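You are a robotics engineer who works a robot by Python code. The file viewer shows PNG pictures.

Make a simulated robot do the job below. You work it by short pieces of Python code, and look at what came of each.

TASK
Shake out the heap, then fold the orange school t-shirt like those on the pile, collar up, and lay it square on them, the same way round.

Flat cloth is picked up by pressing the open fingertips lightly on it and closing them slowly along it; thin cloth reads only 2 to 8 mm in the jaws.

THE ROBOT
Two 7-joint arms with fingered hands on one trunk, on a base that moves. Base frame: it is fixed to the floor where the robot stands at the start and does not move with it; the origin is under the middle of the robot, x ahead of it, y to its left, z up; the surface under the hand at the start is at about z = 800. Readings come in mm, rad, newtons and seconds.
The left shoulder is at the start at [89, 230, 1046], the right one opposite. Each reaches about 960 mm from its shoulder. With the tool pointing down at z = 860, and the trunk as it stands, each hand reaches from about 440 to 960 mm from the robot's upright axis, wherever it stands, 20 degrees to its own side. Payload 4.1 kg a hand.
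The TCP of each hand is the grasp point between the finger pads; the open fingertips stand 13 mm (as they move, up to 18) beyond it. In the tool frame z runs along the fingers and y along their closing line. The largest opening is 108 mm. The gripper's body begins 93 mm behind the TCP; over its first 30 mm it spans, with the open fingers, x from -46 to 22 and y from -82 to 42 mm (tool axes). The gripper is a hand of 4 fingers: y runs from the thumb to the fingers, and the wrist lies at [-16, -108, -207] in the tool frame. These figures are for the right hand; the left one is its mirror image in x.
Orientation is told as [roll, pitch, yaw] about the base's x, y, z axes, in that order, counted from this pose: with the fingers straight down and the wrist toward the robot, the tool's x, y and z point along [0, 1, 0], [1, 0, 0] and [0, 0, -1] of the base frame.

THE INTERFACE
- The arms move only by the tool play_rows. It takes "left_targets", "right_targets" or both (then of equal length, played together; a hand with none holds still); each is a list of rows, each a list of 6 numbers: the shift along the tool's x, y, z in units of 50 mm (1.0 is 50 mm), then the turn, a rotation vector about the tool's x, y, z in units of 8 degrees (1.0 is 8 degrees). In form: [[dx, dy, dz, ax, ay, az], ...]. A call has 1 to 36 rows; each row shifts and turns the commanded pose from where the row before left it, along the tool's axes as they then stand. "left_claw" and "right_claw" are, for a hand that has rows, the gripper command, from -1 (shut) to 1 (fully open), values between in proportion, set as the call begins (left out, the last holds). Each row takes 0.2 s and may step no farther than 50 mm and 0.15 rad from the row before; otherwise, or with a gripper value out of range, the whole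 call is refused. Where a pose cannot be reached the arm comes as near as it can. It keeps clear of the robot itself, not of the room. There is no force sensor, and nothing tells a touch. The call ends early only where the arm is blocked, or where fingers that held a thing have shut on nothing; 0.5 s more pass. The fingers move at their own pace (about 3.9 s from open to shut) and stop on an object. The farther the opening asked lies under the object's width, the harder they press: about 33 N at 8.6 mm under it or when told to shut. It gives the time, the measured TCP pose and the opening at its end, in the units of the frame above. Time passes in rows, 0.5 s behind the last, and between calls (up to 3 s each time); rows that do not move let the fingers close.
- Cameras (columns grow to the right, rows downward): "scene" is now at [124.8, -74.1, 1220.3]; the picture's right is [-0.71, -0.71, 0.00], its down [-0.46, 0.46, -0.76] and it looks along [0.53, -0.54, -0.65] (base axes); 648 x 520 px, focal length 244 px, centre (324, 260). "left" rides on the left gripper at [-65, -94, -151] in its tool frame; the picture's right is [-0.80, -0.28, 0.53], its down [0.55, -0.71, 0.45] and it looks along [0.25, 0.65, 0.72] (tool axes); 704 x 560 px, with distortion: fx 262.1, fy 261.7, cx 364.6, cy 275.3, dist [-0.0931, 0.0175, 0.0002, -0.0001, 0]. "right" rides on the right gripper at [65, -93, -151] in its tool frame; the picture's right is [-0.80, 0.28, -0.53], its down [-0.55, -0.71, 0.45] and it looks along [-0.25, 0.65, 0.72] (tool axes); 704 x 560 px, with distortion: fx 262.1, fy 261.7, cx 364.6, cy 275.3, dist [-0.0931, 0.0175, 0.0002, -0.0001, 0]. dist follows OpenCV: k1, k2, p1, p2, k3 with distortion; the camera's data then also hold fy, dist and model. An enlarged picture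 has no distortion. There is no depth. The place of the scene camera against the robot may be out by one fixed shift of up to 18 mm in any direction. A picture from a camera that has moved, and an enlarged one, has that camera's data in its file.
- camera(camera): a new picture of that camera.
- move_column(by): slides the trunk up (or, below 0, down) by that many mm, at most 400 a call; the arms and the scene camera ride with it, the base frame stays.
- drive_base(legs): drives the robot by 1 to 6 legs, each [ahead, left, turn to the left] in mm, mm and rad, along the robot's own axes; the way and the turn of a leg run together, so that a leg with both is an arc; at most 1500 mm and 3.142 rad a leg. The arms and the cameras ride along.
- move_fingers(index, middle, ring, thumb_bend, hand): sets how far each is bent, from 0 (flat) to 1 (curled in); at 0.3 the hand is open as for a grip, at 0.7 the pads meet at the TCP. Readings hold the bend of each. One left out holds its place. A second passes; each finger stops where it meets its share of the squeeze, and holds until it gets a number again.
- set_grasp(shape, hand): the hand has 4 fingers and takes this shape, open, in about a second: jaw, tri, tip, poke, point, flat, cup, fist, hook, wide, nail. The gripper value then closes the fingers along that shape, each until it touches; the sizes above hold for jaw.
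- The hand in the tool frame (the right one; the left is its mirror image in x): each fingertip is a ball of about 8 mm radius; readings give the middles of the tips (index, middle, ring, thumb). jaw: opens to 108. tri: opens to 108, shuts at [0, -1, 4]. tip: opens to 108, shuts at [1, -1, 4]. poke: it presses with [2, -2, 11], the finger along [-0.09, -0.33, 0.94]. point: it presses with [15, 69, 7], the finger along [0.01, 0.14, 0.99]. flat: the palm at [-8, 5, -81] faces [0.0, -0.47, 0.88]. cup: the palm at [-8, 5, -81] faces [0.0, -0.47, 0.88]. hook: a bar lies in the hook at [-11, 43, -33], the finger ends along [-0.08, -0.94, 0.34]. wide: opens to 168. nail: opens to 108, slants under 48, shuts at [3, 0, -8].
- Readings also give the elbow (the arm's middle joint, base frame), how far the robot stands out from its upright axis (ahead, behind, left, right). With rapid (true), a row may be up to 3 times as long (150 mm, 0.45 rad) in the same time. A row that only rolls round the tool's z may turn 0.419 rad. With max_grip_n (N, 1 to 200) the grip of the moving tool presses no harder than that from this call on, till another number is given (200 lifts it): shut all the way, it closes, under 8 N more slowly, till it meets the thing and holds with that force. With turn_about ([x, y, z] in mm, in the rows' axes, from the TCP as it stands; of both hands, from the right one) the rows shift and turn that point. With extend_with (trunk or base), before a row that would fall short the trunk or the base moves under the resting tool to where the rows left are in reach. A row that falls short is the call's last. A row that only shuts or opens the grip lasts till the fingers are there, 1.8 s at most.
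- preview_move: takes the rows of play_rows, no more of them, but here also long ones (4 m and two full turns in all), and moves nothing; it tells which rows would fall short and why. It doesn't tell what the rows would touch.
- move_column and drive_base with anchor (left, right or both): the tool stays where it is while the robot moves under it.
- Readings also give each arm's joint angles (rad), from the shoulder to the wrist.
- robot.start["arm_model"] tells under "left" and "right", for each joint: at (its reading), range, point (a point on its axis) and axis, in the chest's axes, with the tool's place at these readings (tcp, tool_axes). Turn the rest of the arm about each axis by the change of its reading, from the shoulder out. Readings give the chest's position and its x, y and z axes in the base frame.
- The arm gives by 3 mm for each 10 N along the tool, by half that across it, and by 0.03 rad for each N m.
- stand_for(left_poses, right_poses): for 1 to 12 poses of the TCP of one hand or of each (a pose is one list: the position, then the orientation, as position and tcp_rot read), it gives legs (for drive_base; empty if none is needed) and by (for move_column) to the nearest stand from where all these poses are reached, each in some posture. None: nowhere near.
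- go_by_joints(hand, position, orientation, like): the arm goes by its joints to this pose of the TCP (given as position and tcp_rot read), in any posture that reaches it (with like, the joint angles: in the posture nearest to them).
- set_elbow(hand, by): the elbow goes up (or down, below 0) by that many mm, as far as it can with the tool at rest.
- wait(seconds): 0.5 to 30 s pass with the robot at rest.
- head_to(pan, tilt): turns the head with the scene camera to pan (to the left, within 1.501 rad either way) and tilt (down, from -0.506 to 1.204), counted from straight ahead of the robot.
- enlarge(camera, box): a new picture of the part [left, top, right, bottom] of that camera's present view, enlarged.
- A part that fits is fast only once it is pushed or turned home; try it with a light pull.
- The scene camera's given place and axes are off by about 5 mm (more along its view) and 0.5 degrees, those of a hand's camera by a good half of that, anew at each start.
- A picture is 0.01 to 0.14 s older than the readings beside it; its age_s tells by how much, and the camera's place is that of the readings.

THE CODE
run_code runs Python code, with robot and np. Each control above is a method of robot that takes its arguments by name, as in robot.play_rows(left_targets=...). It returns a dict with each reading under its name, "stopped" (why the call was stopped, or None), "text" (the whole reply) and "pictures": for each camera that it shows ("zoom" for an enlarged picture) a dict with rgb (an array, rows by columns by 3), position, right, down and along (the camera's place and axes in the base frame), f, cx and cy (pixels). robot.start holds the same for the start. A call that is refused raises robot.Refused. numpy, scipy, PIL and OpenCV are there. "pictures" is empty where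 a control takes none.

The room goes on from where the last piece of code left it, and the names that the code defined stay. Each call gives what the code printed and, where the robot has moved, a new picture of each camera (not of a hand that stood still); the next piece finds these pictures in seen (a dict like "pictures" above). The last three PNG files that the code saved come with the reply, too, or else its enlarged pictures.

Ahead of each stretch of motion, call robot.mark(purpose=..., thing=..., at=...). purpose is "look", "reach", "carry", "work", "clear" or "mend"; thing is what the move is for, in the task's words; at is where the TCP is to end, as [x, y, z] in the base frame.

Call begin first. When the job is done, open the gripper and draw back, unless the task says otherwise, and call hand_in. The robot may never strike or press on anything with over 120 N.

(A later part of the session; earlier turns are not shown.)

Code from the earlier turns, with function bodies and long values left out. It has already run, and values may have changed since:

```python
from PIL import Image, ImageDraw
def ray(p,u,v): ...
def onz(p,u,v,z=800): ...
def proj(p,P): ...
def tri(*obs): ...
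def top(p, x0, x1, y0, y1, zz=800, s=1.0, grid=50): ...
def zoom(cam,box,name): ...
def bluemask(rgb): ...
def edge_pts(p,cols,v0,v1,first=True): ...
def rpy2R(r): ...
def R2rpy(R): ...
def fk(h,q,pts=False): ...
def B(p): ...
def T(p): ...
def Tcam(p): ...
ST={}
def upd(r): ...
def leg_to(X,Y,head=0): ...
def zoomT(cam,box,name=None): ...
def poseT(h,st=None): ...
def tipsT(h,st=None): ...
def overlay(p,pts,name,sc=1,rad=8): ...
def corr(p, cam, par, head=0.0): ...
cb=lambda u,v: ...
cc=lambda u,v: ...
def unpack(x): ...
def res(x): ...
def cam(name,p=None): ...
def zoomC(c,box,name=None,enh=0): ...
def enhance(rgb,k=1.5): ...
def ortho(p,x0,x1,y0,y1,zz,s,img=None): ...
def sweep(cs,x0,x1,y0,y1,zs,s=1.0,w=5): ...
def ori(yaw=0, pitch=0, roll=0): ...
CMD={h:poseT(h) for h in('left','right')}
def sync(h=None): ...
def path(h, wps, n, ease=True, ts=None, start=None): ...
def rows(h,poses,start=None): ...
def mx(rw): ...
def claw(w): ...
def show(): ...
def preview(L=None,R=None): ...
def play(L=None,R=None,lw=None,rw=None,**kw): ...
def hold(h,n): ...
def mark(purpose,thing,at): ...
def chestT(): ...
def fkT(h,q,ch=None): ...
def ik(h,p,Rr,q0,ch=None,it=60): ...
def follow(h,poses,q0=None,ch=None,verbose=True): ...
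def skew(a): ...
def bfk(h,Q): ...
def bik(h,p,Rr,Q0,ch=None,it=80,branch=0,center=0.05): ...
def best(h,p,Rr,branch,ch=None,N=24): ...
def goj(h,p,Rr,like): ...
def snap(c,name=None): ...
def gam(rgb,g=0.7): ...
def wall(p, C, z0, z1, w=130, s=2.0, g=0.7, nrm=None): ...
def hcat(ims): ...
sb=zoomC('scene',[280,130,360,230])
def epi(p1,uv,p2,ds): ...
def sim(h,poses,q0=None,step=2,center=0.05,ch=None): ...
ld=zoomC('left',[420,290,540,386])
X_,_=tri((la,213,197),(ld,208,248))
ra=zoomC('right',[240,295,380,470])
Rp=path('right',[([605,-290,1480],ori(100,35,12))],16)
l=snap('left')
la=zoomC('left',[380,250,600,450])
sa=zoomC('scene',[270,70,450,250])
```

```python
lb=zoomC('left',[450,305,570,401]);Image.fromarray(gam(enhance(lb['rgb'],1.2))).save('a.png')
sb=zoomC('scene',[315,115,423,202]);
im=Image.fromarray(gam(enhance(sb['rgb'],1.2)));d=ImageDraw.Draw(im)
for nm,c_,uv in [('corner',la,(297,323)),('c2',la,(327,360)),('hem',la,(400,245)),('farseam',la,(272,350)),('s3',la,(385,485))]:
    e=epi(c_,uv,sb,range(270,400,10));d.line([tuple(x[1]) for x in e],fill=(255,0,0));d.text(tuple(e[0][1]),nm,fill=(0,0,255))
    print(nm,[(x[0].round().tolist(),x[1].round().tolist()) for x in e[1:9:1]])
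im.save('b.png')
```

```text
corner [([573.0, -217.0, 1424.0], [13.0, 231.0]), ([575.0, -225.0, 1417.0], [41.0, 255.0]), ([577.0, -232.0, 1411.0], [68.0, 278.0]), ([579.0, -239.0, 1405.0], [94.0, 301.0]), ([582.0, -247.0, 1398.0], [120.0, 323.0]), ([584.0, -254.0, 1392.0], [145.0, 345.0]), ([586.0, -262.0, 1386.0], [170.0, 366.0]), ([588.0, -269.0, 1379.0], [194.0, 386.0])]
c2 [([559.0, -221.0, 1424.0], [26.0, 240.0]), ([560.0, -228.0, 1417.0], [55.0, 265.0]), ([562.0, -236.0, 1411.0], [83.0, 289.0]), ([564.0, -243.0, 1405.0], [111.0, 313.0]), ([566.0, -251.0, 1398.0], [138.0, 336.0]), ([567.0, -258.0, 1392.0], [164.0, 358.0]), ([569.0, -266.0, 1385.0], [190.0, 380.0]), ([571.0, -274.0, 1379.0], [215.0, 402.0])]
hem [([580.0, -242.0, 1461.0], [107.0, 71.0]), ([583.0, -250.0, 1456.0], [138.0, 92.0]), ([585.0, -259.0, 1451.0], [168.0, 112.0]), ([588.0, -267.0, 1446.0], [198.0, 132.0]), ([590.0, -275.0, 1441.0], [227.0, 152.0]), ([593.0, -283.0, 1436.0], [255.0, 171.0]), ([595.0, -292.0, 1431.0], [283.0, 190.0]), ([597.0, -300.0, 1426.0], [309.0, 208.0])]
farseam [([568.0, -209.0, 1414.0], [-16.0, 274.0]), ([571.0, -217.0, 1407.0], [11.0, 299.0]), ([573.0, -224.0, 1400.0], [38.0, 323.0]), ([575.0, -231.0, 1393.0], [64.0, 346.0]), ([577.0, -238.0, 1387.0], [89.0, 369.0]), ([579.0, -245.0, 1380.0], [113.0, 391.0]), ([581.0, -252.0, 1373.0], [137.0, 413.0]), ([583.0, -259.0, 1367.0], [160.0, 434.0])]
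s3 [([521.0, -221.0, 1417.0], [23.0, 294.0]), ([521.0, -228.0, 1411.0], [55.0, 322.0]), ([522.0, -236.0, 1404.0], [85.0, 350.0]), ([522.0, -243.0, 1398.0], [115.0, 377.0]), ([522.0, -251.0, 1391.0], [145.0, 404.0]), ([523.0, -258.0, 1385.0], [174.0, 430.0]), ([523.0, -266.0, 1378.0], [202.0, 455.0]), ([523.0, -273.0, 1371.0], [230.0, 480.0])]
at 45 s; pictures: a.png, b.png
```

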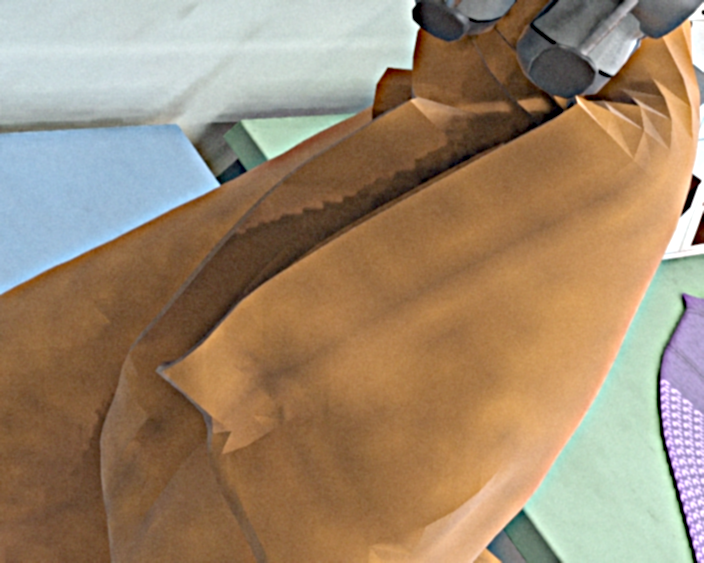

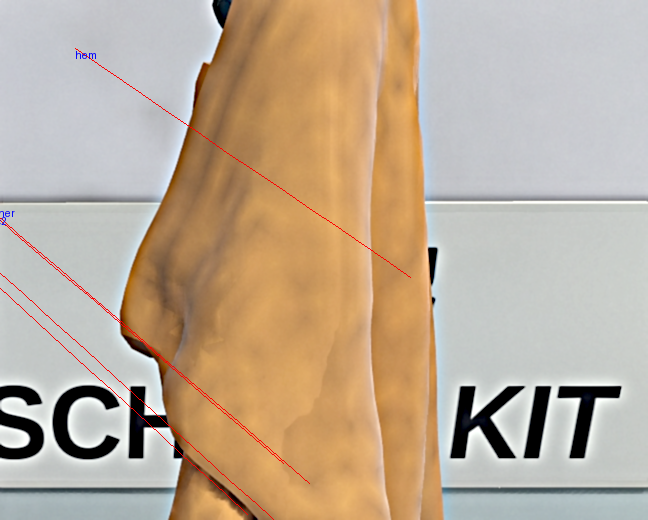

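```python
G2=np.array([571,-256,1410.]);RG2=ori(-45,0,-75)
mark('reach','orange school t-shirt (hem corner)',G2)
pre=G2-RG2[:,2]*65
Lp=path('left',[(pre,RG2)],10);preview(L=Lp);sim('left',Lp,step=5)
play(L=Lp,lw=42);show()
lc=zoomC('left',[330,260,530,420]);Image.fromarray(gam(enhance(lc['rgb'],1.2))).save('a.png')
sb=zoomC('scene',[280,90,423,230]);Image.fromarray(gam(enhance(sb['rgb'],1.2))).save('b.png')
```

```text
L (15.8, 0.114) every row is in reach
left fingertips at the last pose, as now bent (base frame): [[499.0, -473.0, 1433.0], [503.0, -470.0, 1416.0], [511.0, -468.0, 1401.0], [470.0, -392.0, 1421.0]]
4 [ 611. -155. 1443.] [1.55, 1.2, -0.84, 1.77, 2.24, -0.86, 1.02] [0.] [0.63] [ 353.  275. 1384.]
9 [ 615. -212. 1427.] [1.32, 0.71, -0.36, 1.45, 2.19, -1.28, 0.83] [0.] [0.67] [ 448.  160. 1266.]
left [ 615.9 -211.4 1426.7] err [ 0.5  0.2 -0.1] rot err 0.004 w 41.1 q [1.46, 0.88, -0.67, 1.44, 2.49, -1.12, 0.66] elb [ 424.2  193.7 1329. ]
right [ 605.8 -291.6 1479.8] err [ 0.8 -1.6 -0.2] rot err 0.005 w 0.0 q [1.57, 0.64, -0.19, 1.13, 2.24, -1.72, -0.39] elb [ 457.7 -568.3 1350. ]
t 47.2 chest [   8.9 -229.4 1265.5]
at 48 s; pictures: scene, left, a.png, b.png
```

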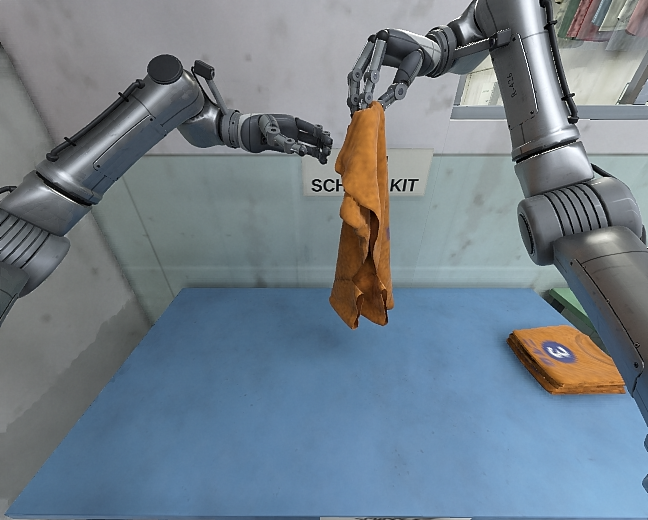

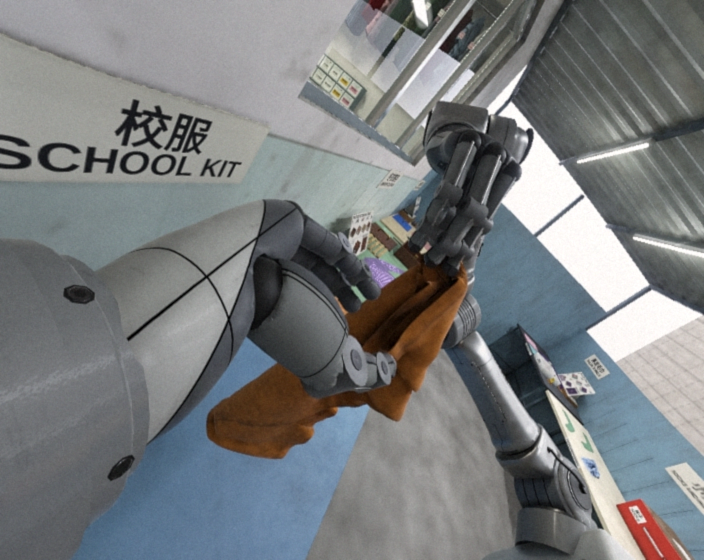

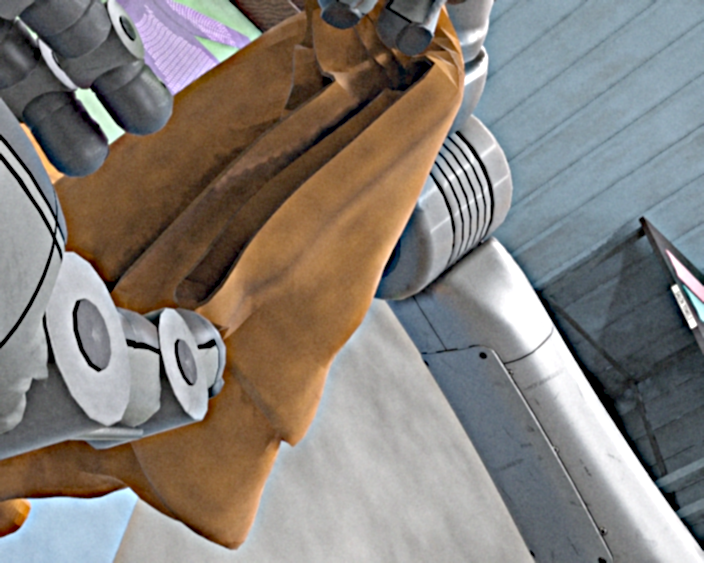

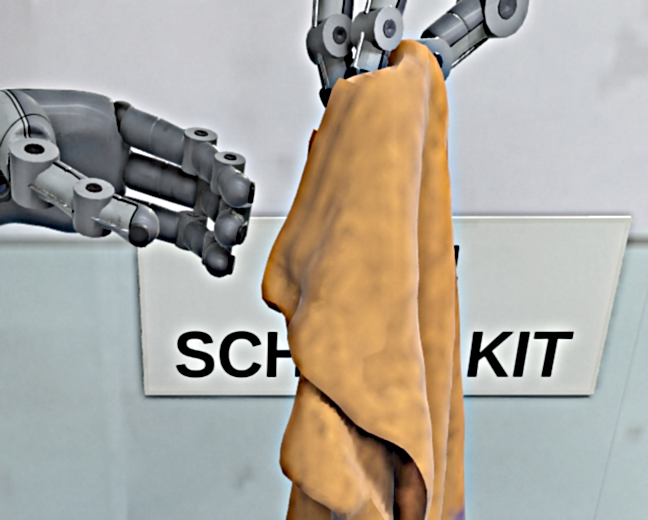

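```python
def curve3(p1,c1,p2,c2):
    c2=np.array(c2,float);dd=np.concatenate([[0],np.cumsum(np.linalg.norm(np.diff(c2,axis=0),axis=1))]);u=np.linspace(0,dd[-1],120)
    c2=np.stack([np.interp(u,dd,c2[:,0]),np.interp(u,dd,c2[:,1])],1);out=[]
    for uv in c1:
        rs=[tri((p1,*uv),(p2,*w)) for w in c2];es=[]
        for (X_,_),w in zip(rs,c2):
            o,d=ray(p1,*uv);es.append(np.linalg.norm(np.cross(X_-o,d)))
        i=int(np.argmin(es));out.append((rs[i][0].round(1).tolist(),round(es[i],1)))
    return out
print('wrinkle',tri((lb,227,452),(lc,228,338)),'corner',tri((lb,158,370),(lc,190,308)),tri((lb,158,370),(lc,178,297)))
print('front',curve3(lc,[(205,300),(228,275),(250,240),(310,182),(400,100)],lb,[(158,370),(200,345),(245,297),(330,243),(450,172),(578,105)]))
print('back',curve3(lc,[(180,288),(205,255),(260,190)],lb,[(158,368),(200,340),(243,293),(270,270),(330,237),(450,167)]))
print('farseam',curve3(lc,[(115,292),(170,232),(230,170),(335,85)],lb,[(110,560),(102,450),(130,350),(200,265),(270,187),(415,98)]))
print(tipsT('left'))
```

```text
wrinkle (array([ 566.3, -260.7, 1390.4]), [0.0, 0.0]) corner (array([ 582.8, -249.7, 1395.6]), [0.2, 0.2]) (array([ 585. , -257.1, 1389.9]), [0.7, 0.7])
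front [([582.2, -249.2, 1401.3], np.float64(0.1)), ([582.9, -251.9, 1410.5], np.float64(0.1)), ([585.5, -255.9, 1420.5], np.float64(0.0)), ([585.7, -262.6, 1441.6], np.float64(0.1)), ([584.9, -273.0, 1471.3], np.float64(0.1))]
back [([586.0, -260.5, 1391.1], np.float64(0.1)), ([587.7, -264.8, 1401.9], np.float64(0.0)), ([590.4, -271.7, 1425.5], np.float64(0.0))]
farseam [([593.9, -275.8, 1362.6], np.float64(0.1)), ([598.5, -268.3, 1397.3], np.float64(0.2)), ([601.3, -265.8, 1426.4], np.float64(0.2)), ([599.4, -269.5, 1462.9], np.float64(0.1))]
[[ 631.5 -236.  1434.4]
 [ 634.8 -232.4 1416. ]
 [ 642.4 -227.7 1400.4]
 [ 594.2 -193.2 1424.1]]
at 48 s; pictures: none, as the robot has not moved
```

```python
G2=np.array([568,-256,1409.])
Lp=path('left',[(G2,RG2)],9)
play(L=Lp,lw=20);show();print(ST['left_fingertips'])
lc=zoomC('left',[310,260,470,390]);Image.fromarray(gam(enhance(lc['rgb'],1.0))).save('a.png')
sb=zoomC('scene',[280,90,423,230]);Image.fromarray(gam(enhance(sb['rgb'],1.0))).save('b.png')
```

```text
left [ 568.2 -256.5 1408.9] err [ 0.2 -0.5 -0.1] rot err 0.002 w 18.6 q [1.43, 0.91, -0.72, 1.68, 2.44, -0.92, 0.76] elb [ 420.4  202.9 1322. ]
right [ 605.6 -291.3 1479.8] err [ 0.6 -1.3 -0.2] rot err 0.005 w 0.0 q [1.57, 0.64, -0.19, 1.13, 2.24, -1.72, -0.39] elb [ 457.7 -568.3 1350. ]
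t 50.0 chest [   8.7 -229.5 1265.4]
[[-7.8, 17.1, 4.6], [9.7, 17.0, 5.1], [26.9, 18.1, 0.1], [1.0, -18.7, 3.1]]
at 51 s; pictures: scene, left, a.png, b.png
```

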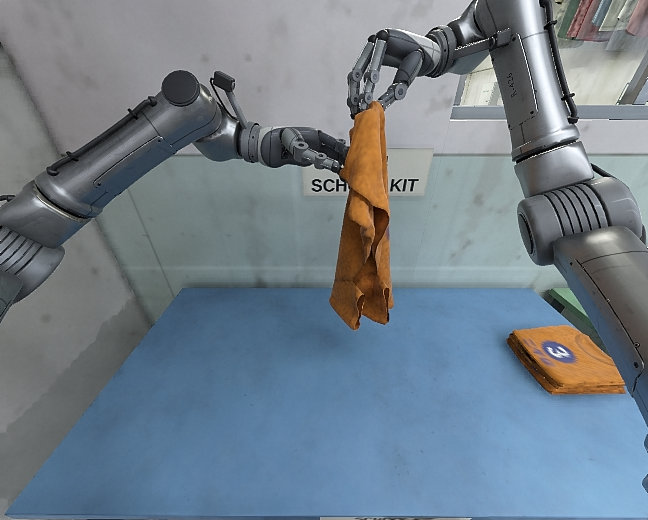

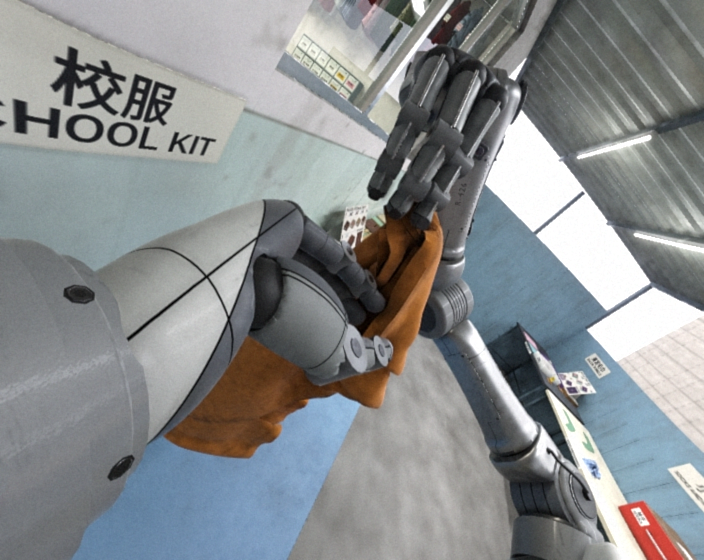

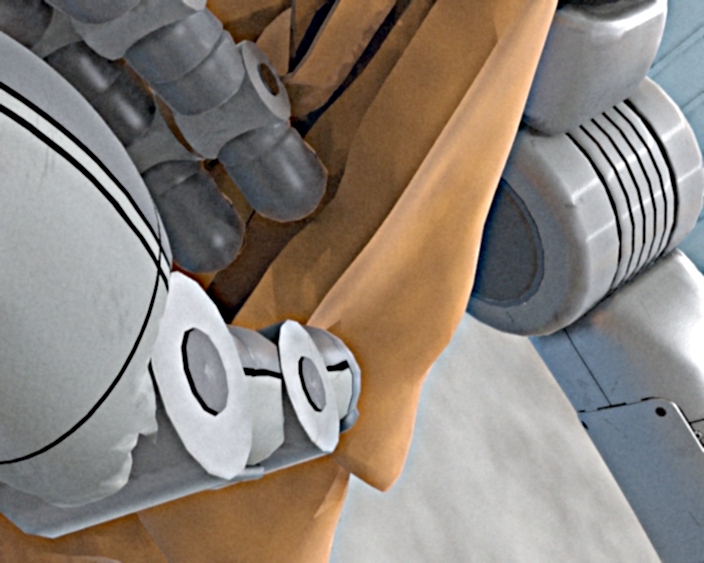

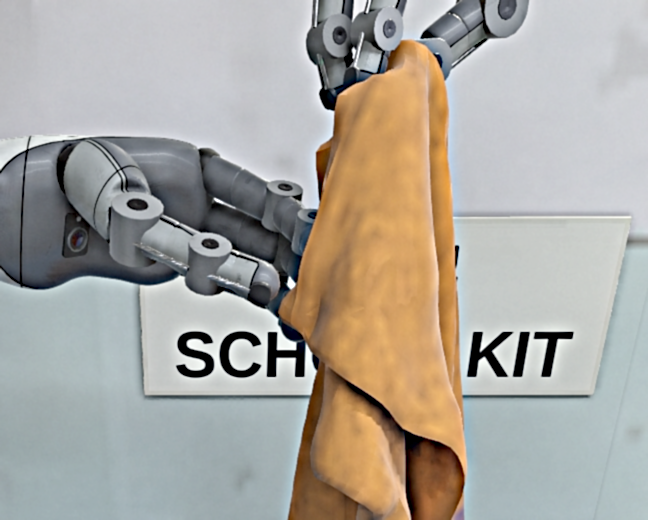

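```python
pL,RL=poseT('left')
sil=[(290,330),(279,315),(298,280),(310,245),(322,205),(331,150),(337,97)]
for X_,e in curve3(lc,[(312,320),(350,270),(380,232),(450,125)],sb,sil): print('front',X_,e,(np.array(X_)-pL)@RL)
for X_,e in curve3(lc,[(232,322),(280,255),(335,205),(400,75)],sb,sil): print('back?',X_,e,(np.array(X_)-pL)@RL)
sc_=zoomC('scene',[310,130,380,190]);overlay(sc_,tipsT('left'),'a.png')
```

```text
front [556.6, -261.3, 1408.2] 0.1 [-2.3 -4.9 11.4]
front [558.3, -264.9, 1418.7] 0.1 [-12.8  -1.1  10. ]
front [559.4, -267.4, 1426.8] 0.2 [-20.9   1.4   8.8]
front [564.5, -272.1, 1447.6] 0.2 [-40.9   8.3   3.2]
back? [566.1, -257.8, 1398.2] 0.1 [ 9.7 -0.6  5.1]
back? [568.4, -264.0, 1411.4] 0.2 [-3.8  5.4  4.3]
back? [568.0, -267.8, 1424.1] 0.1 [-16.8   7.8   3.9]
back? [576.3, -273.5, 1447.3] 0.1 [-38.7  17.7  -3.8]
at 51 s; pictures: a.png
```

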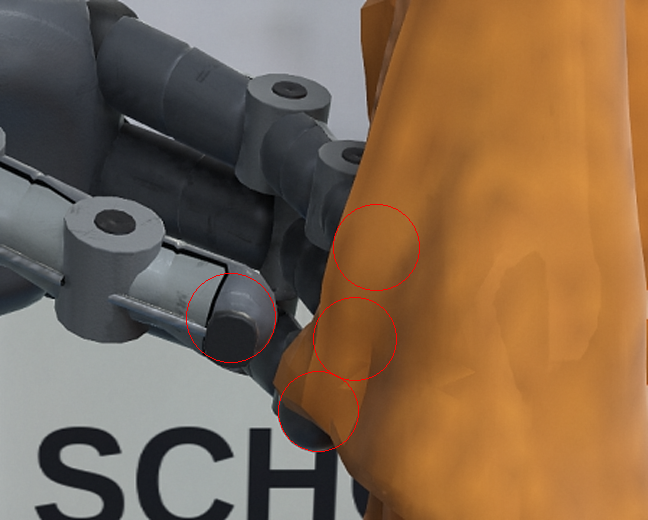

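```python
Lp=path('left',[([559,-264,1406],ori(-55,0,-75)),([543,-262,1405],ori(-60,0,-75))],6)
play(L=Lp);show();print(ST['left_fingertips'])
lc=zoomC('left',[310,260,470,390]);Image.fromarray(gam(enhance(lc['rgb'],1.0))).save('a.png')
sb=zoomC('scene',[300,110,408,200]);overlay(sb,tipsT('left'),'b.png')
```

```text
left [ 543.3 -262.8 1405.3] err [ 0.3 -0.8  0.3] rot err 0.005 w 18.6 q [1.42, 0.75, -0.61, 1.52, 2.51, -1.21, 0.65] elb [ 446.2  156.2 1299. ]
right [ 605.5 -291.5 1479.8] err [ 0.5 -1.5 -0.2] rot err 0.005 w 0.0 q [1.57, 0.64, -0.19, 1.13, 2.24, -1.72, -0.39] elb [ 457.7 -568.3 1350. ]
t 52.3 chest [   8.7 -229.7 1264.2]
[[-7.8, 17.1, 4.6], [9.7, 16.5, 4.1], [26.9, 18.1, 0.1], [1.0, -18.7, 3.1]]
at 53 s; pictures: scene, left, a.png, b.png
```

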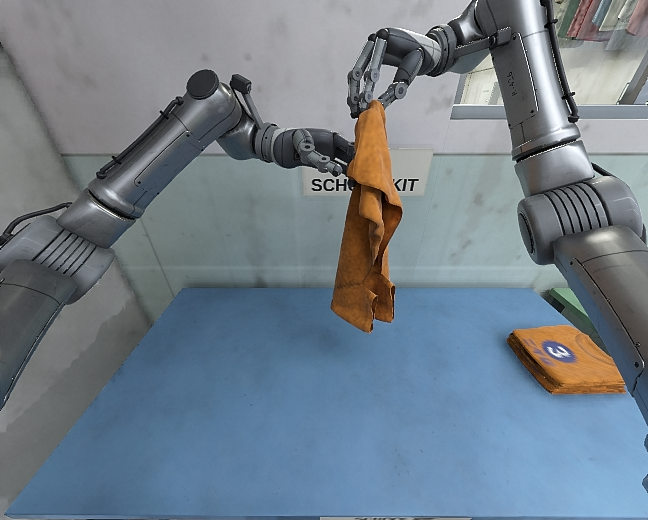

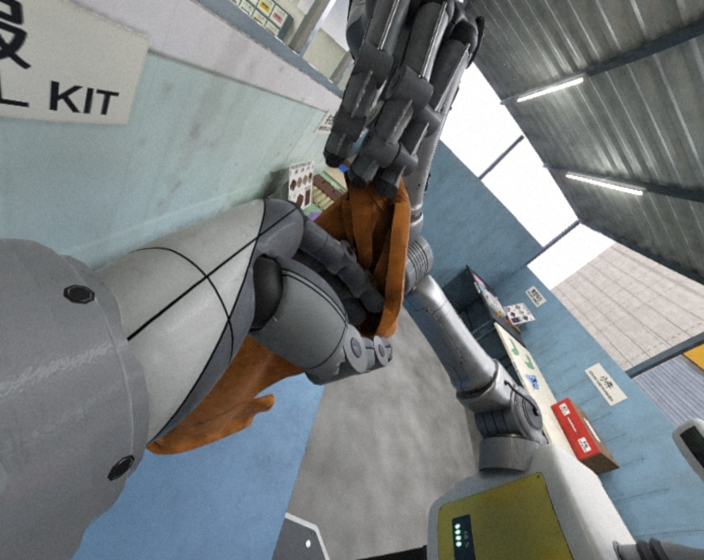

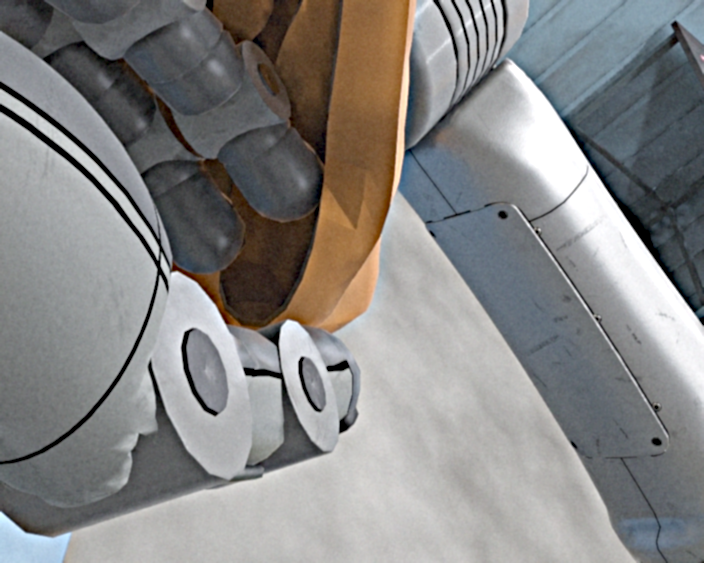

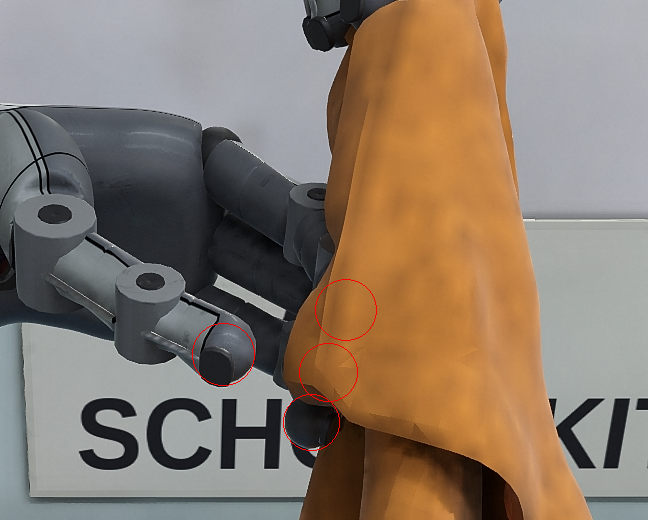

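```python
pL,RL=poseT('left')
sil=[(335,412),(290,388),(285,355),(300,318),(322,285),(338,245),(345,180),(355,100),(360,40)]
for X_,e in curve3(lc,[(260,325),(290,300),(310,250),(322,190),(330,100)],sb,sil): print('front edge',X_,e,(np.array(X_)-pL)@RL)
for X_,e in curve3(lc,[(222,300),(240,322)],sb,sil): print('corner',X_,e,(np.array(X_)-pL)@RL)
for X_,e in curve3(lc,[(335,300),(378,245),(395,170)],sb,sil): print('outer',X_,e,(np.array(X_)-pL)@RL)
ld=zoomC('left',[340,280,420,350]);Image.fromarray(gam(enhance(ld['rgb'],1.0),0.6)).save('a.png')
sd=zoomC('scene',[325,145,375,200]);Image.fromarray(gam(enhance(sd['rgb'],1.0),0.7)).save('b.png')
snap('right');zoomC('right',[230,280,400,450],'c.png',1);
```

```text
front edge [532.2, -274.6, 1390.5] 0.0 [10.3  4.6 18.8]
front edge [536.5, -265.6, 1405.4] 0.0 [-2. -1.  7.]
front edge [539.3, -269.7, 1413.3] 0.0 [-9.5  3.9  4.7]
front edge [543.9, -275.0, 1421.3] 0.0 [-16.9  10.8   1.3]
front edge [553.5, -279.0, 1433.6] 0.2 [-27.2  19.   -7.9]
corner [539.6, -278.1, 1387.4] 0.0 [14.5 11.4 15.1]
corner [537.4, -270.2, 1391.8] 0.1 [10.8  3.4 12. ]
outer [530.6, -266.4, 1410.5] 0.1 [-8.3 -3.3 11.1]
outer [530.4, -272.5, 1421.0] 0.2 [-19.3   1.8  11.5]
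outer [537.1, -276.7, 1432.3] 0.1 [-29.3   8.8   5. ]
at 53 s; pictures: a.png, b.png, c.png
```

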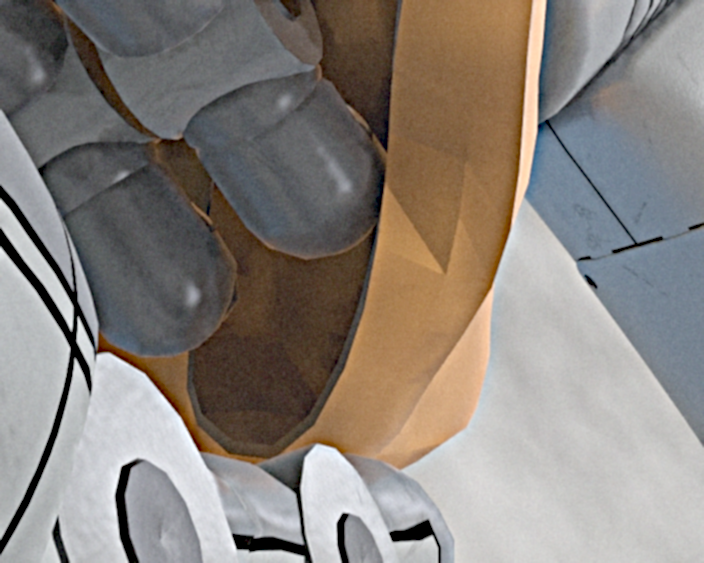

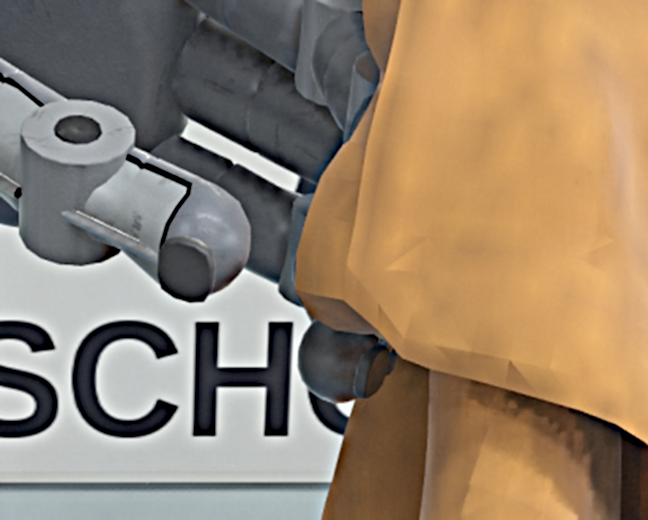

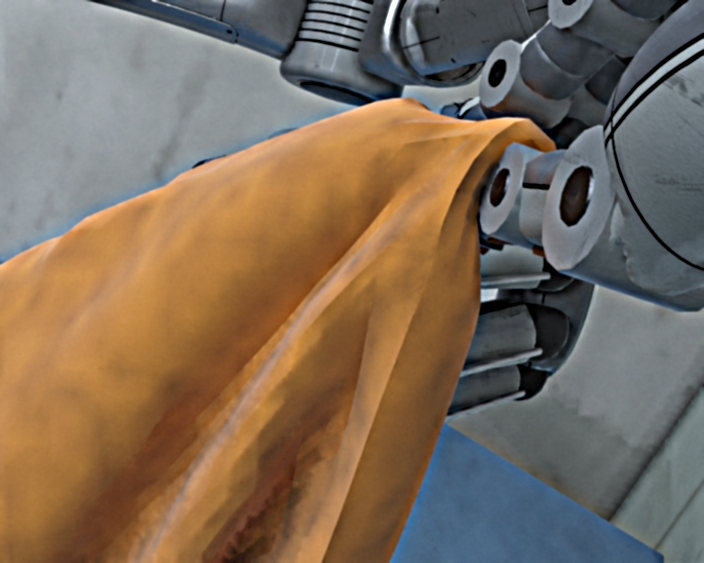

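```python
Fm=tipsT('left')[:2].mean(0);print(Fm)
Lp=[]
for i,u in enumerate([.06,.18,.32,.46,.6,.74,.86,.95,1]):
    Rr=ori(-60+65*u,0,-75);wy=17+min(1,(i+1)/3)*8.5
    Lp.append((Fm+np.array([0,-5,0])*u-Rr@np.array([1,wy,4.5]),Rr))
preview(L=Lp)
play(L=Lp,lw=36);show();print(tipsT('left'))
lc=zoomC('left',[310,260,470,390]);Image.fromarray(gam(enhance(lc['rgb'],1.0))).save('a.png')
sb=zoomC('scene',[300,110,408,200]);overlay(sb,tipsT('left'),'b.png')
```

```text
[ 548.4 -279.3 1403.2]
L (5.3, 0.159) every row is in reach
left fingertips at the last pose, as now bent (base frame): [[389.0, -473.0, 1412.0], [391.0, -468.0, 1394.0], [394.0, -460.0, 1379.0], [357.0, -458.0, 1404.0]]
Traceback (most recent call last):
  File "code41", line 8, in <module>
    play(L=Lp,lw=36);show();print(tipsT('left'))
    ~~~~^^^^^^^^^^^^
  File "code13", line 46, in play
    r=upd(robot.play_rows(**kw))
          ~~~~~~~~~~~~~~~^^^^^^
Refused: row 3 steps farther than a row can; nothing moved
at 53 s; pictures: scene
```

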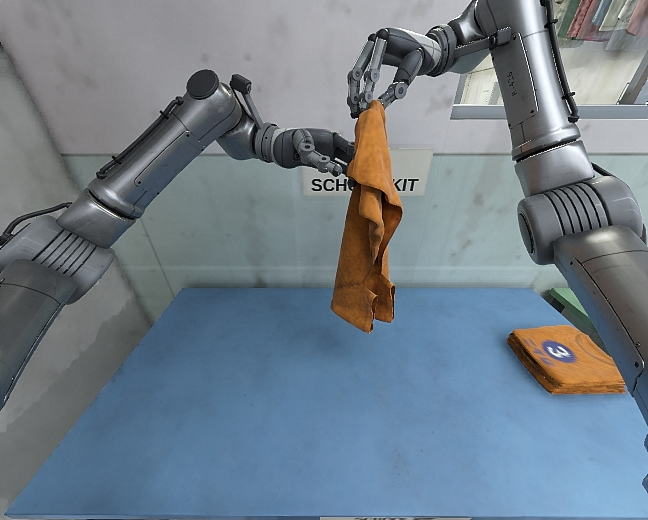

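```python
Lp=[]
for i,u in enumerate([.04,.13,.24,.36,.48,.6,.72,.83,.94,1]):
    Rr=ori(-60+65*u,0,-75);wy=17+min(1,(i+1)/3)*8.5
    Lp.append((Fm+np.array([0,-5,0])*u-Rr@np.array([1,wy,4.5]),Rr))
play(L=Lp,lw=36);show();print(tipsT('left'))
lc=zoomC('left',[310,260,470,390]);Image.fromarray(gam(enhance(lc['rgb'],1.0))).save('a.png')
sb=zoomC('scene',[300,110,408,200]);overlay(sb,tipsT('left'),'b.png')
```

```text
left [ 522.8 -282.6 1404.9] err [ 0.2 -0.1 -0.4] rot err 0.005 w 33.4 q [1.55, 1.1, -1.09, 2.44, 0.6, -0.89, 2.8] elb [ 380.7  243.9 1370. ]
right [ 605.8 -291.4 1479.6] err [ 0.8 -1.4 -0.4] rot err 0.005 w 0.0 q [1.57, 0.63, -0.19, 1.13, 2.24, -1.72, -0.39] elb [ 458.2 -567.  1350. ]
t 55.8 chest [   8.1 -229.6 1265.1]
[[ 549.6 -286.7 1411.6]
 [ 547.9 -282.1 1393. ]
 [ 548.6 -273.4 1378.5]
 [ 497.4 -287.1 1402. ]]
at 56 s; pictures: scene, left, a.png, b.png
```

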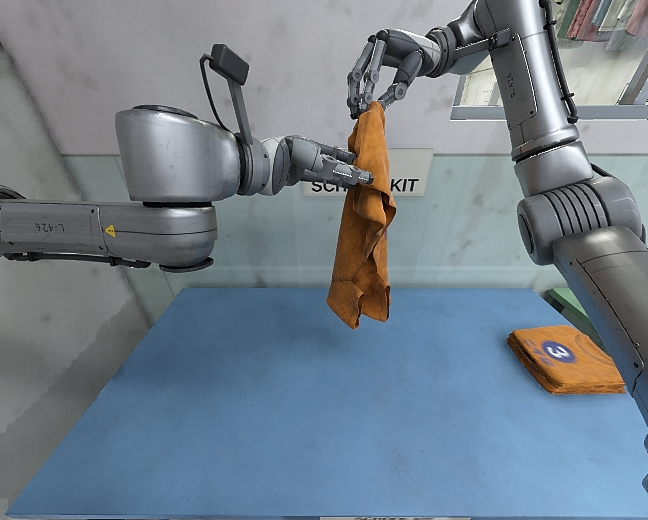

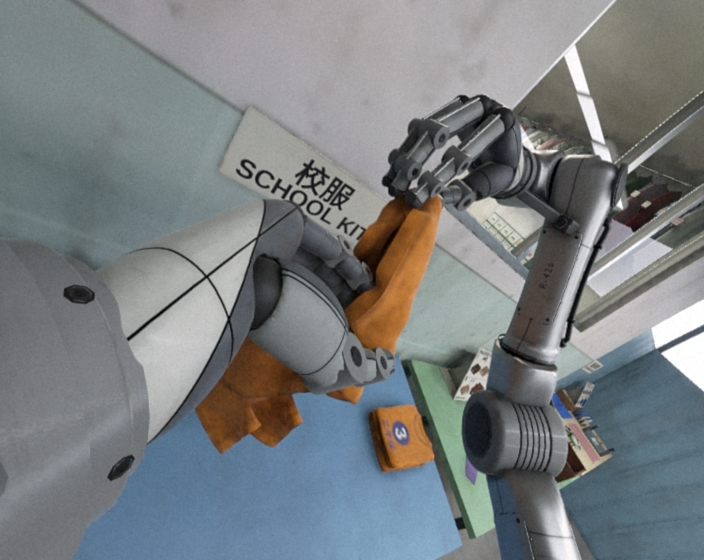

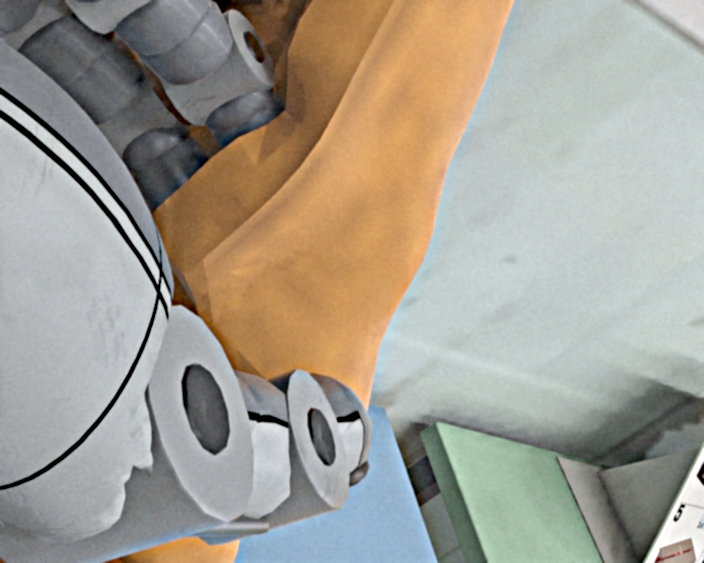

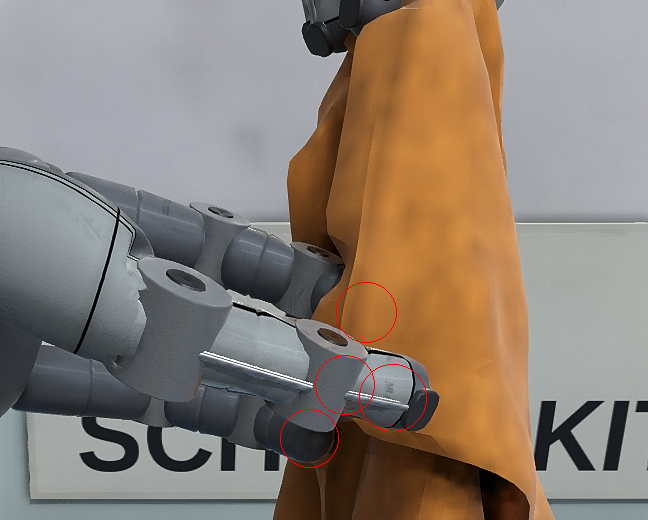

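```python
p,Rr=CMD['left']
Lp=path('left',[(p+[8,-4,2],Rr)],4,ease=False);Lp+=[Lp[-1]]*4
play(L=Lp,lw=0);show();print(ST['left_fingertips'],ST['left_bend'])
lc=zoomC('left',[310,260,470,390]);Image.fromarray(gam(enhance(lc['rgb'],1.0))).save('a.png')
sb=zoomC('scene',[300,110,408,200]);overlay(sb,tipsT('left'),'b.png')
```

```text
left [ 530.5 -286.7 1407.5] err [-0.1 -0.2  0.2] rot err 0.003 w 0.0 q [1.52, 1.06, -1.04, 2.41, 0.63, -0.91, 2.75] elb [ 390.1  236.9 1360. ]
right [ 605.6 -291.3 1479.8] err [ 0.6 -1.3 -0.2] rot err 0.005 w 0.0 q [1.57, 0.63, -0.19, 1.13, 2.24, -1.72, -0.39] elb [ 457.7 -568.3 1350. ]
t 58.5 chest [   8.1 -229.5 1265.1]
[[-10.7, 3.7, 3.8], [10.1, 0.6, 3.6], [26.9, -0.6, 0.7], [-0.7, -6.1, 3.2]] [0.7, 0.71, 0.72, 0.7]
at 60 s; pictures: scene, left, a.png, b.png
```

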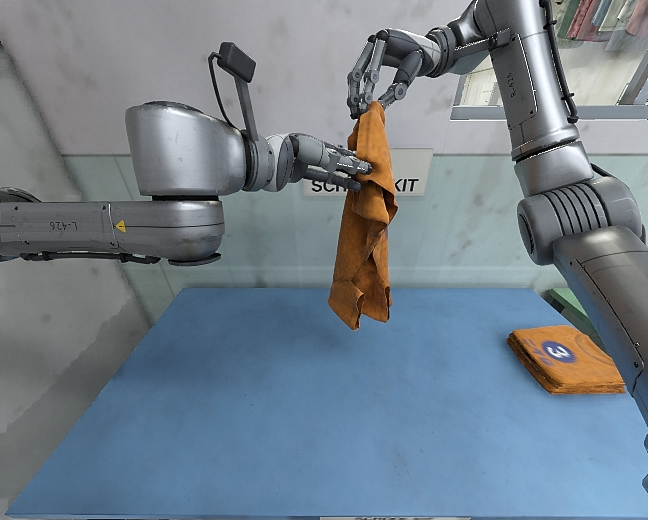

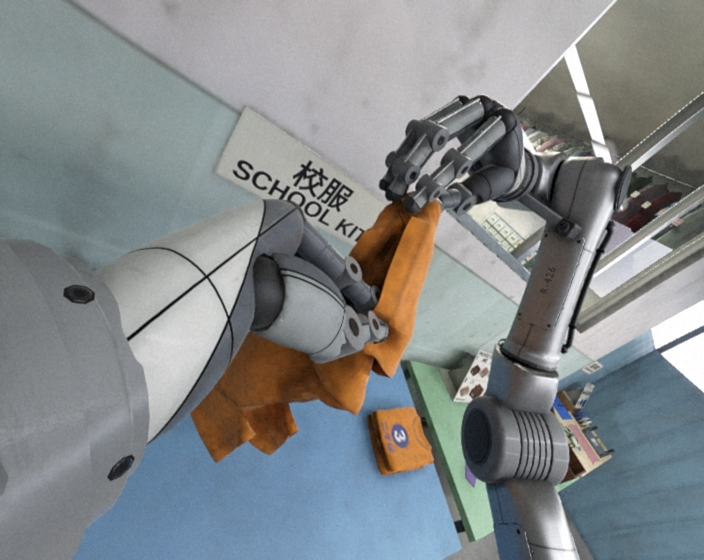

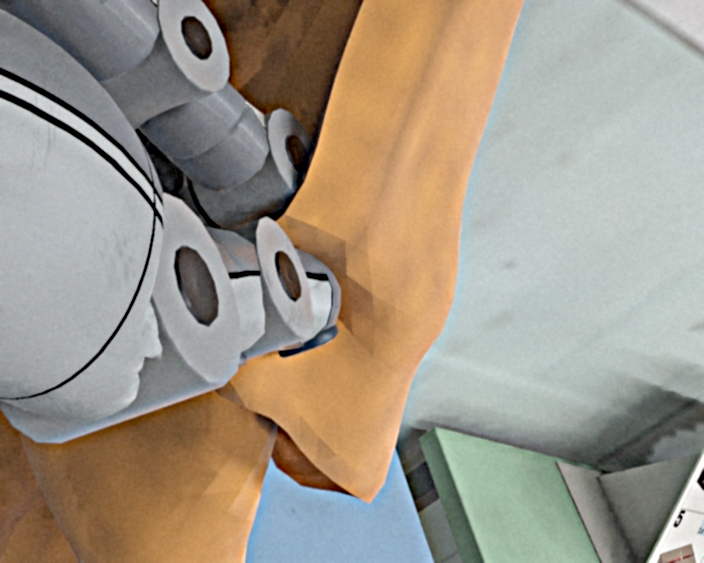

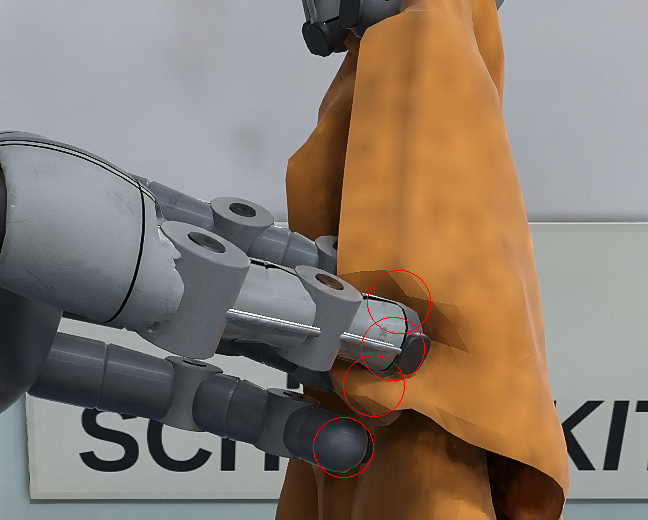

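```python
mark('work','orange school t-shirt: hand over to the left hand at the hem corner',[600,-170,1470])
p,Rr=CMD['left'];q,Q=CMD['right']
Lp=path('left',[(p+[12,10,25],ori(0,5,-65)),([600,-170,1470],ori(0,25,-25))],24,ts=[0,8,24])
Rp=path('right',[(q+[0,-3,3],Q),(q+[15,-70,45],ori(85,35,12)),([620,-470,1420],ori(45,20,40)),([590,-470,1260],ori(10,0,65))],24,ts=[0,4,9,16,24])
preview(Lp,Rp);sim('left',Lp,step=6);sim('right',Rp,step=4)
```

```text
L (11.9, 0.054) R (30.0, 0.109) every row is in reach
left fingertips at the last pose, as now bent (base frame): [[489.0, -398.0, 1471.0], [494.0, -381.0, 1463.0], [504.0, -366.0, 1459.0], [486.0, -388.0, 1467.0]]
right fingertips at the last pose, as now bent (base frame): [[371.0, -653.0, 1267.0], [370.0, -660.0, 1249.0], [364.0, -671.0, 1236.0], [355.0, -654.0, 1258.0]]
5 [ 538. -281. 1425.] [1.33, 0.82, -0.63, 2.34, 0.89, -1.19, 2.25] [0.] [0.17] [ 433.  191. 1279.]
11 [ 552. -263. 1443.] [1.45, 0.86, -0.62, 2.26, 1.03, -1.31, 2.01] [0.] [0.25] [ 431.  190. 1325.]
17 [ 576. -219. 1459.] [1.63, 1.0, -0.75, 2.2, 1.12, -1.35, 1.8] [0.] [0.31] [ 402.  213. 1393.]
23 [ 600. -170. 1470.] [1.77, 1.12, -0.92, 2.16, 1.13, -1.33, 1.62] [0.] [0.35] [ 367.  234. 1436.]
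3 [ 605. -292. 1482.] [1.57, 0.64, -0.2, 1.11, 2.25, -1.72, -0.4] [0.] [0.29] [ 460. -567. 1351.]
7 [ 617. -336. 1517.] [1.59, 0.75, -0.19, 1.13, 2.19, -1.67, -0.32] [0.] [0.34] [ 445. -601. 1370.]
11 [ 620. -417. 1496.] [1.45, 0.93, -0.19, 1.27, 2.18, -1.6, -0.05] [0.] [0.41] [ 412. -673. 1344.]
15 [ 620. -470. 1412.] [1.17, 1.08, -0.16, 1.5, 2.14, -1.46, 0.27] [0.] [0.54] [ 363. -738. 1282.]
19 [ 607. -470. 1327.] [0.8, 1.13, -0.05, 1.83, 2.02, -1.19, 0.68] [0.] [0.68] [ 300. -780. 1206.]
23 [ 590. -470. 1260.] [0.54, 1.15, -0.0, 2.05, 1.86, -1.01, 0.98] [0.] [0.47] [ 244. -800. 1163.]
at 61 s; pictures: scene
```

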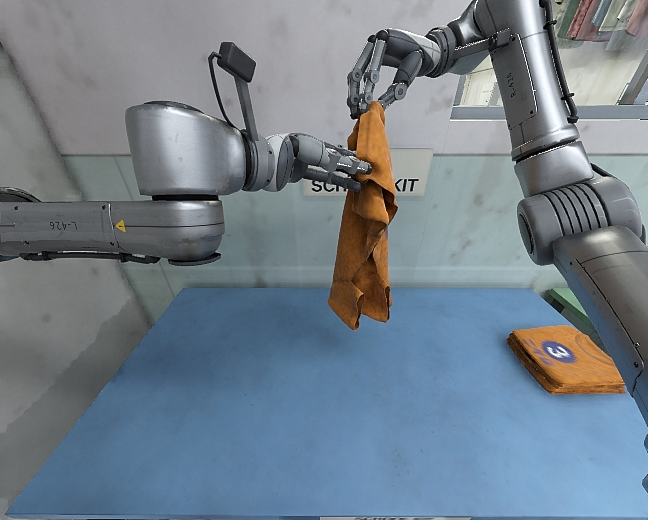

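```python
Lp=path('left',[(p+[8,5,15],ori(3,3,-70)),([600,-170,1470],ori(0,25,-25))],26,ts=[0,9,24])
Rp=path('right',[(q+[0,-3,6],Q),(q+[20,-70,50],ori(85,35,12)),([620,-470,1420],ori(45,20,40)),([590,-470,1260],ori(10,0,65))],26,ts=[0,5,10,17,24])
play(Lp,Rp,rw=70);show();print(ST['left_fingertips'],ST['left_bend'])
sa=zoomC('scene',[180,80,440,400]);Image.fromarray(gam(enhance(sa['rgb'],1.0))).save('a.png')
```

```text
left [ 600.6 -170.1 1469.7] err [ 0.6 -0.1 -0.3] rot err 0.005 w 0.0 q [2.03, 1.24, -1.29, 2.18, 1.18, -1.1, 1.71] elb [ 310.   244.9 1495. ]
right [ 591.  -472.7 1259.5] err [ 1.  -2.7 -0.5] rot err 0.004 w 69.1 q [0.63, 1.42, -0.27, 2.04, 2.11, -0.74, 0.84] elb [ 213.9 -829.2 1252. ]
t 67.6 chest [   6.8 -230.8 1264.9]
[[-9.9, 6.0, 4.9], [10.3, -1.2, 4.0], [26.9, -0.6, 0.7], [-1.9, -1.6, 2.1]] [0.67, 0.72, 0.72, 0.73]
at 68 s; pictures: scene, right, left, a.png
```

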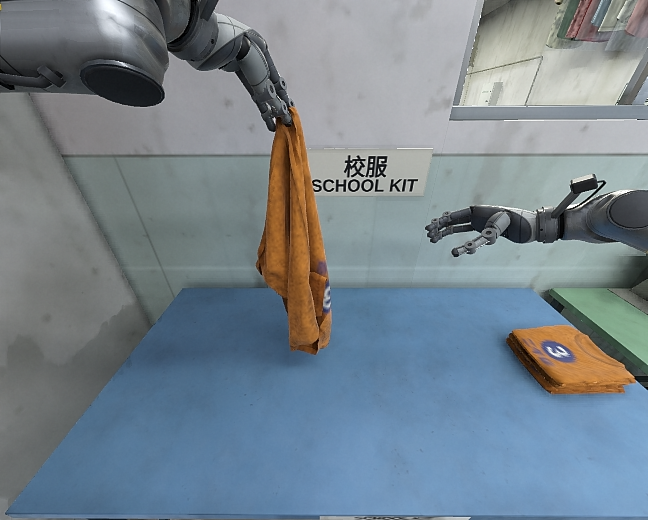

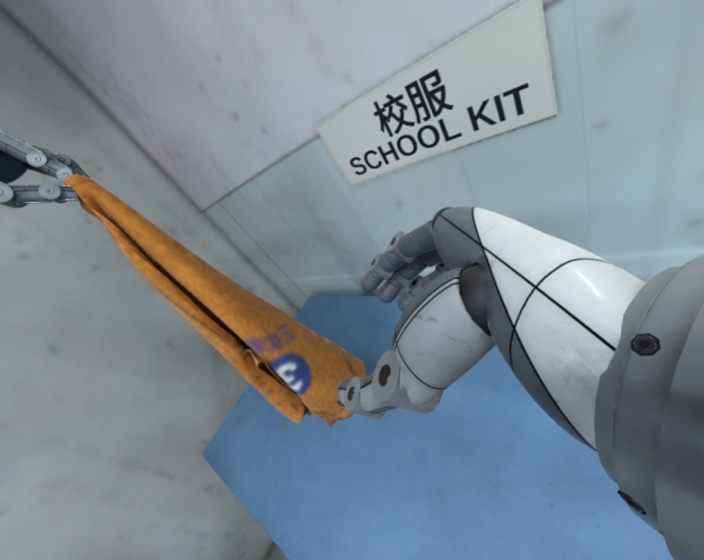

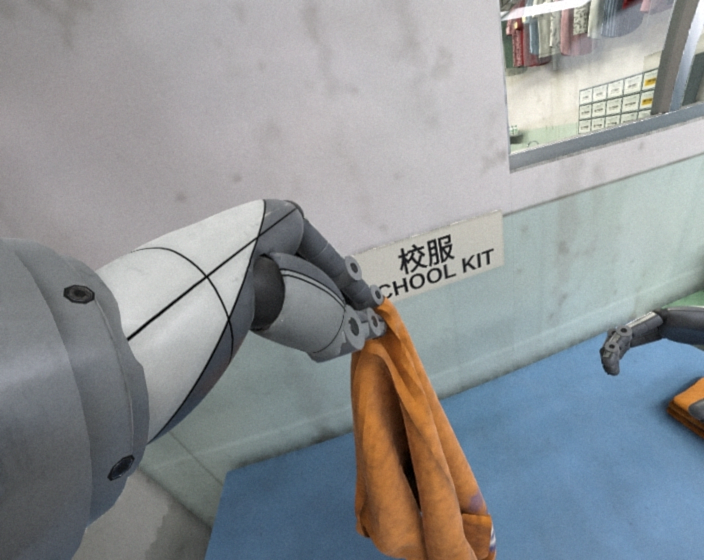

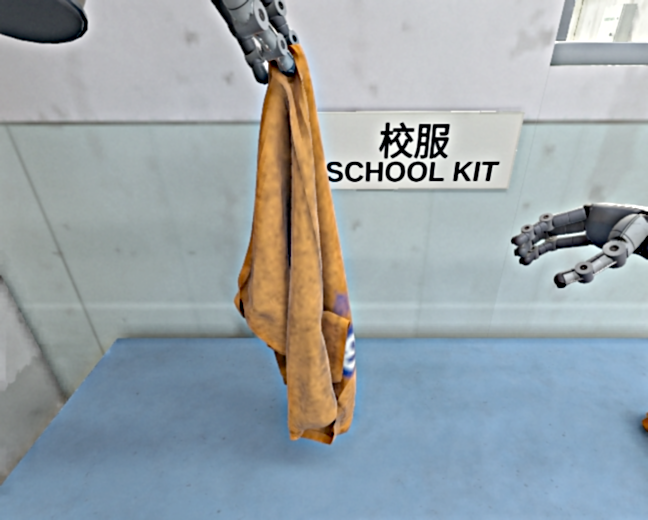

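```python
sa=zoomC('scene',[230,220,370,365]);Image.fromarray(gam(enhance(sa['rgb'],1.0))).save('a.png')
sb=zoomC('scene',[240,80,350,240]);Image.fromarray(gam(enhance(sb['rgb'],1.0))).save('b.png')
ra=zoomC('right',[50,160,380,440]);Image.fromarray(gam(enhance(ra['rgb'],1.0))).save('c.png')
```

```text
at 69 s; pictures: a.png, b.png, c.png
```

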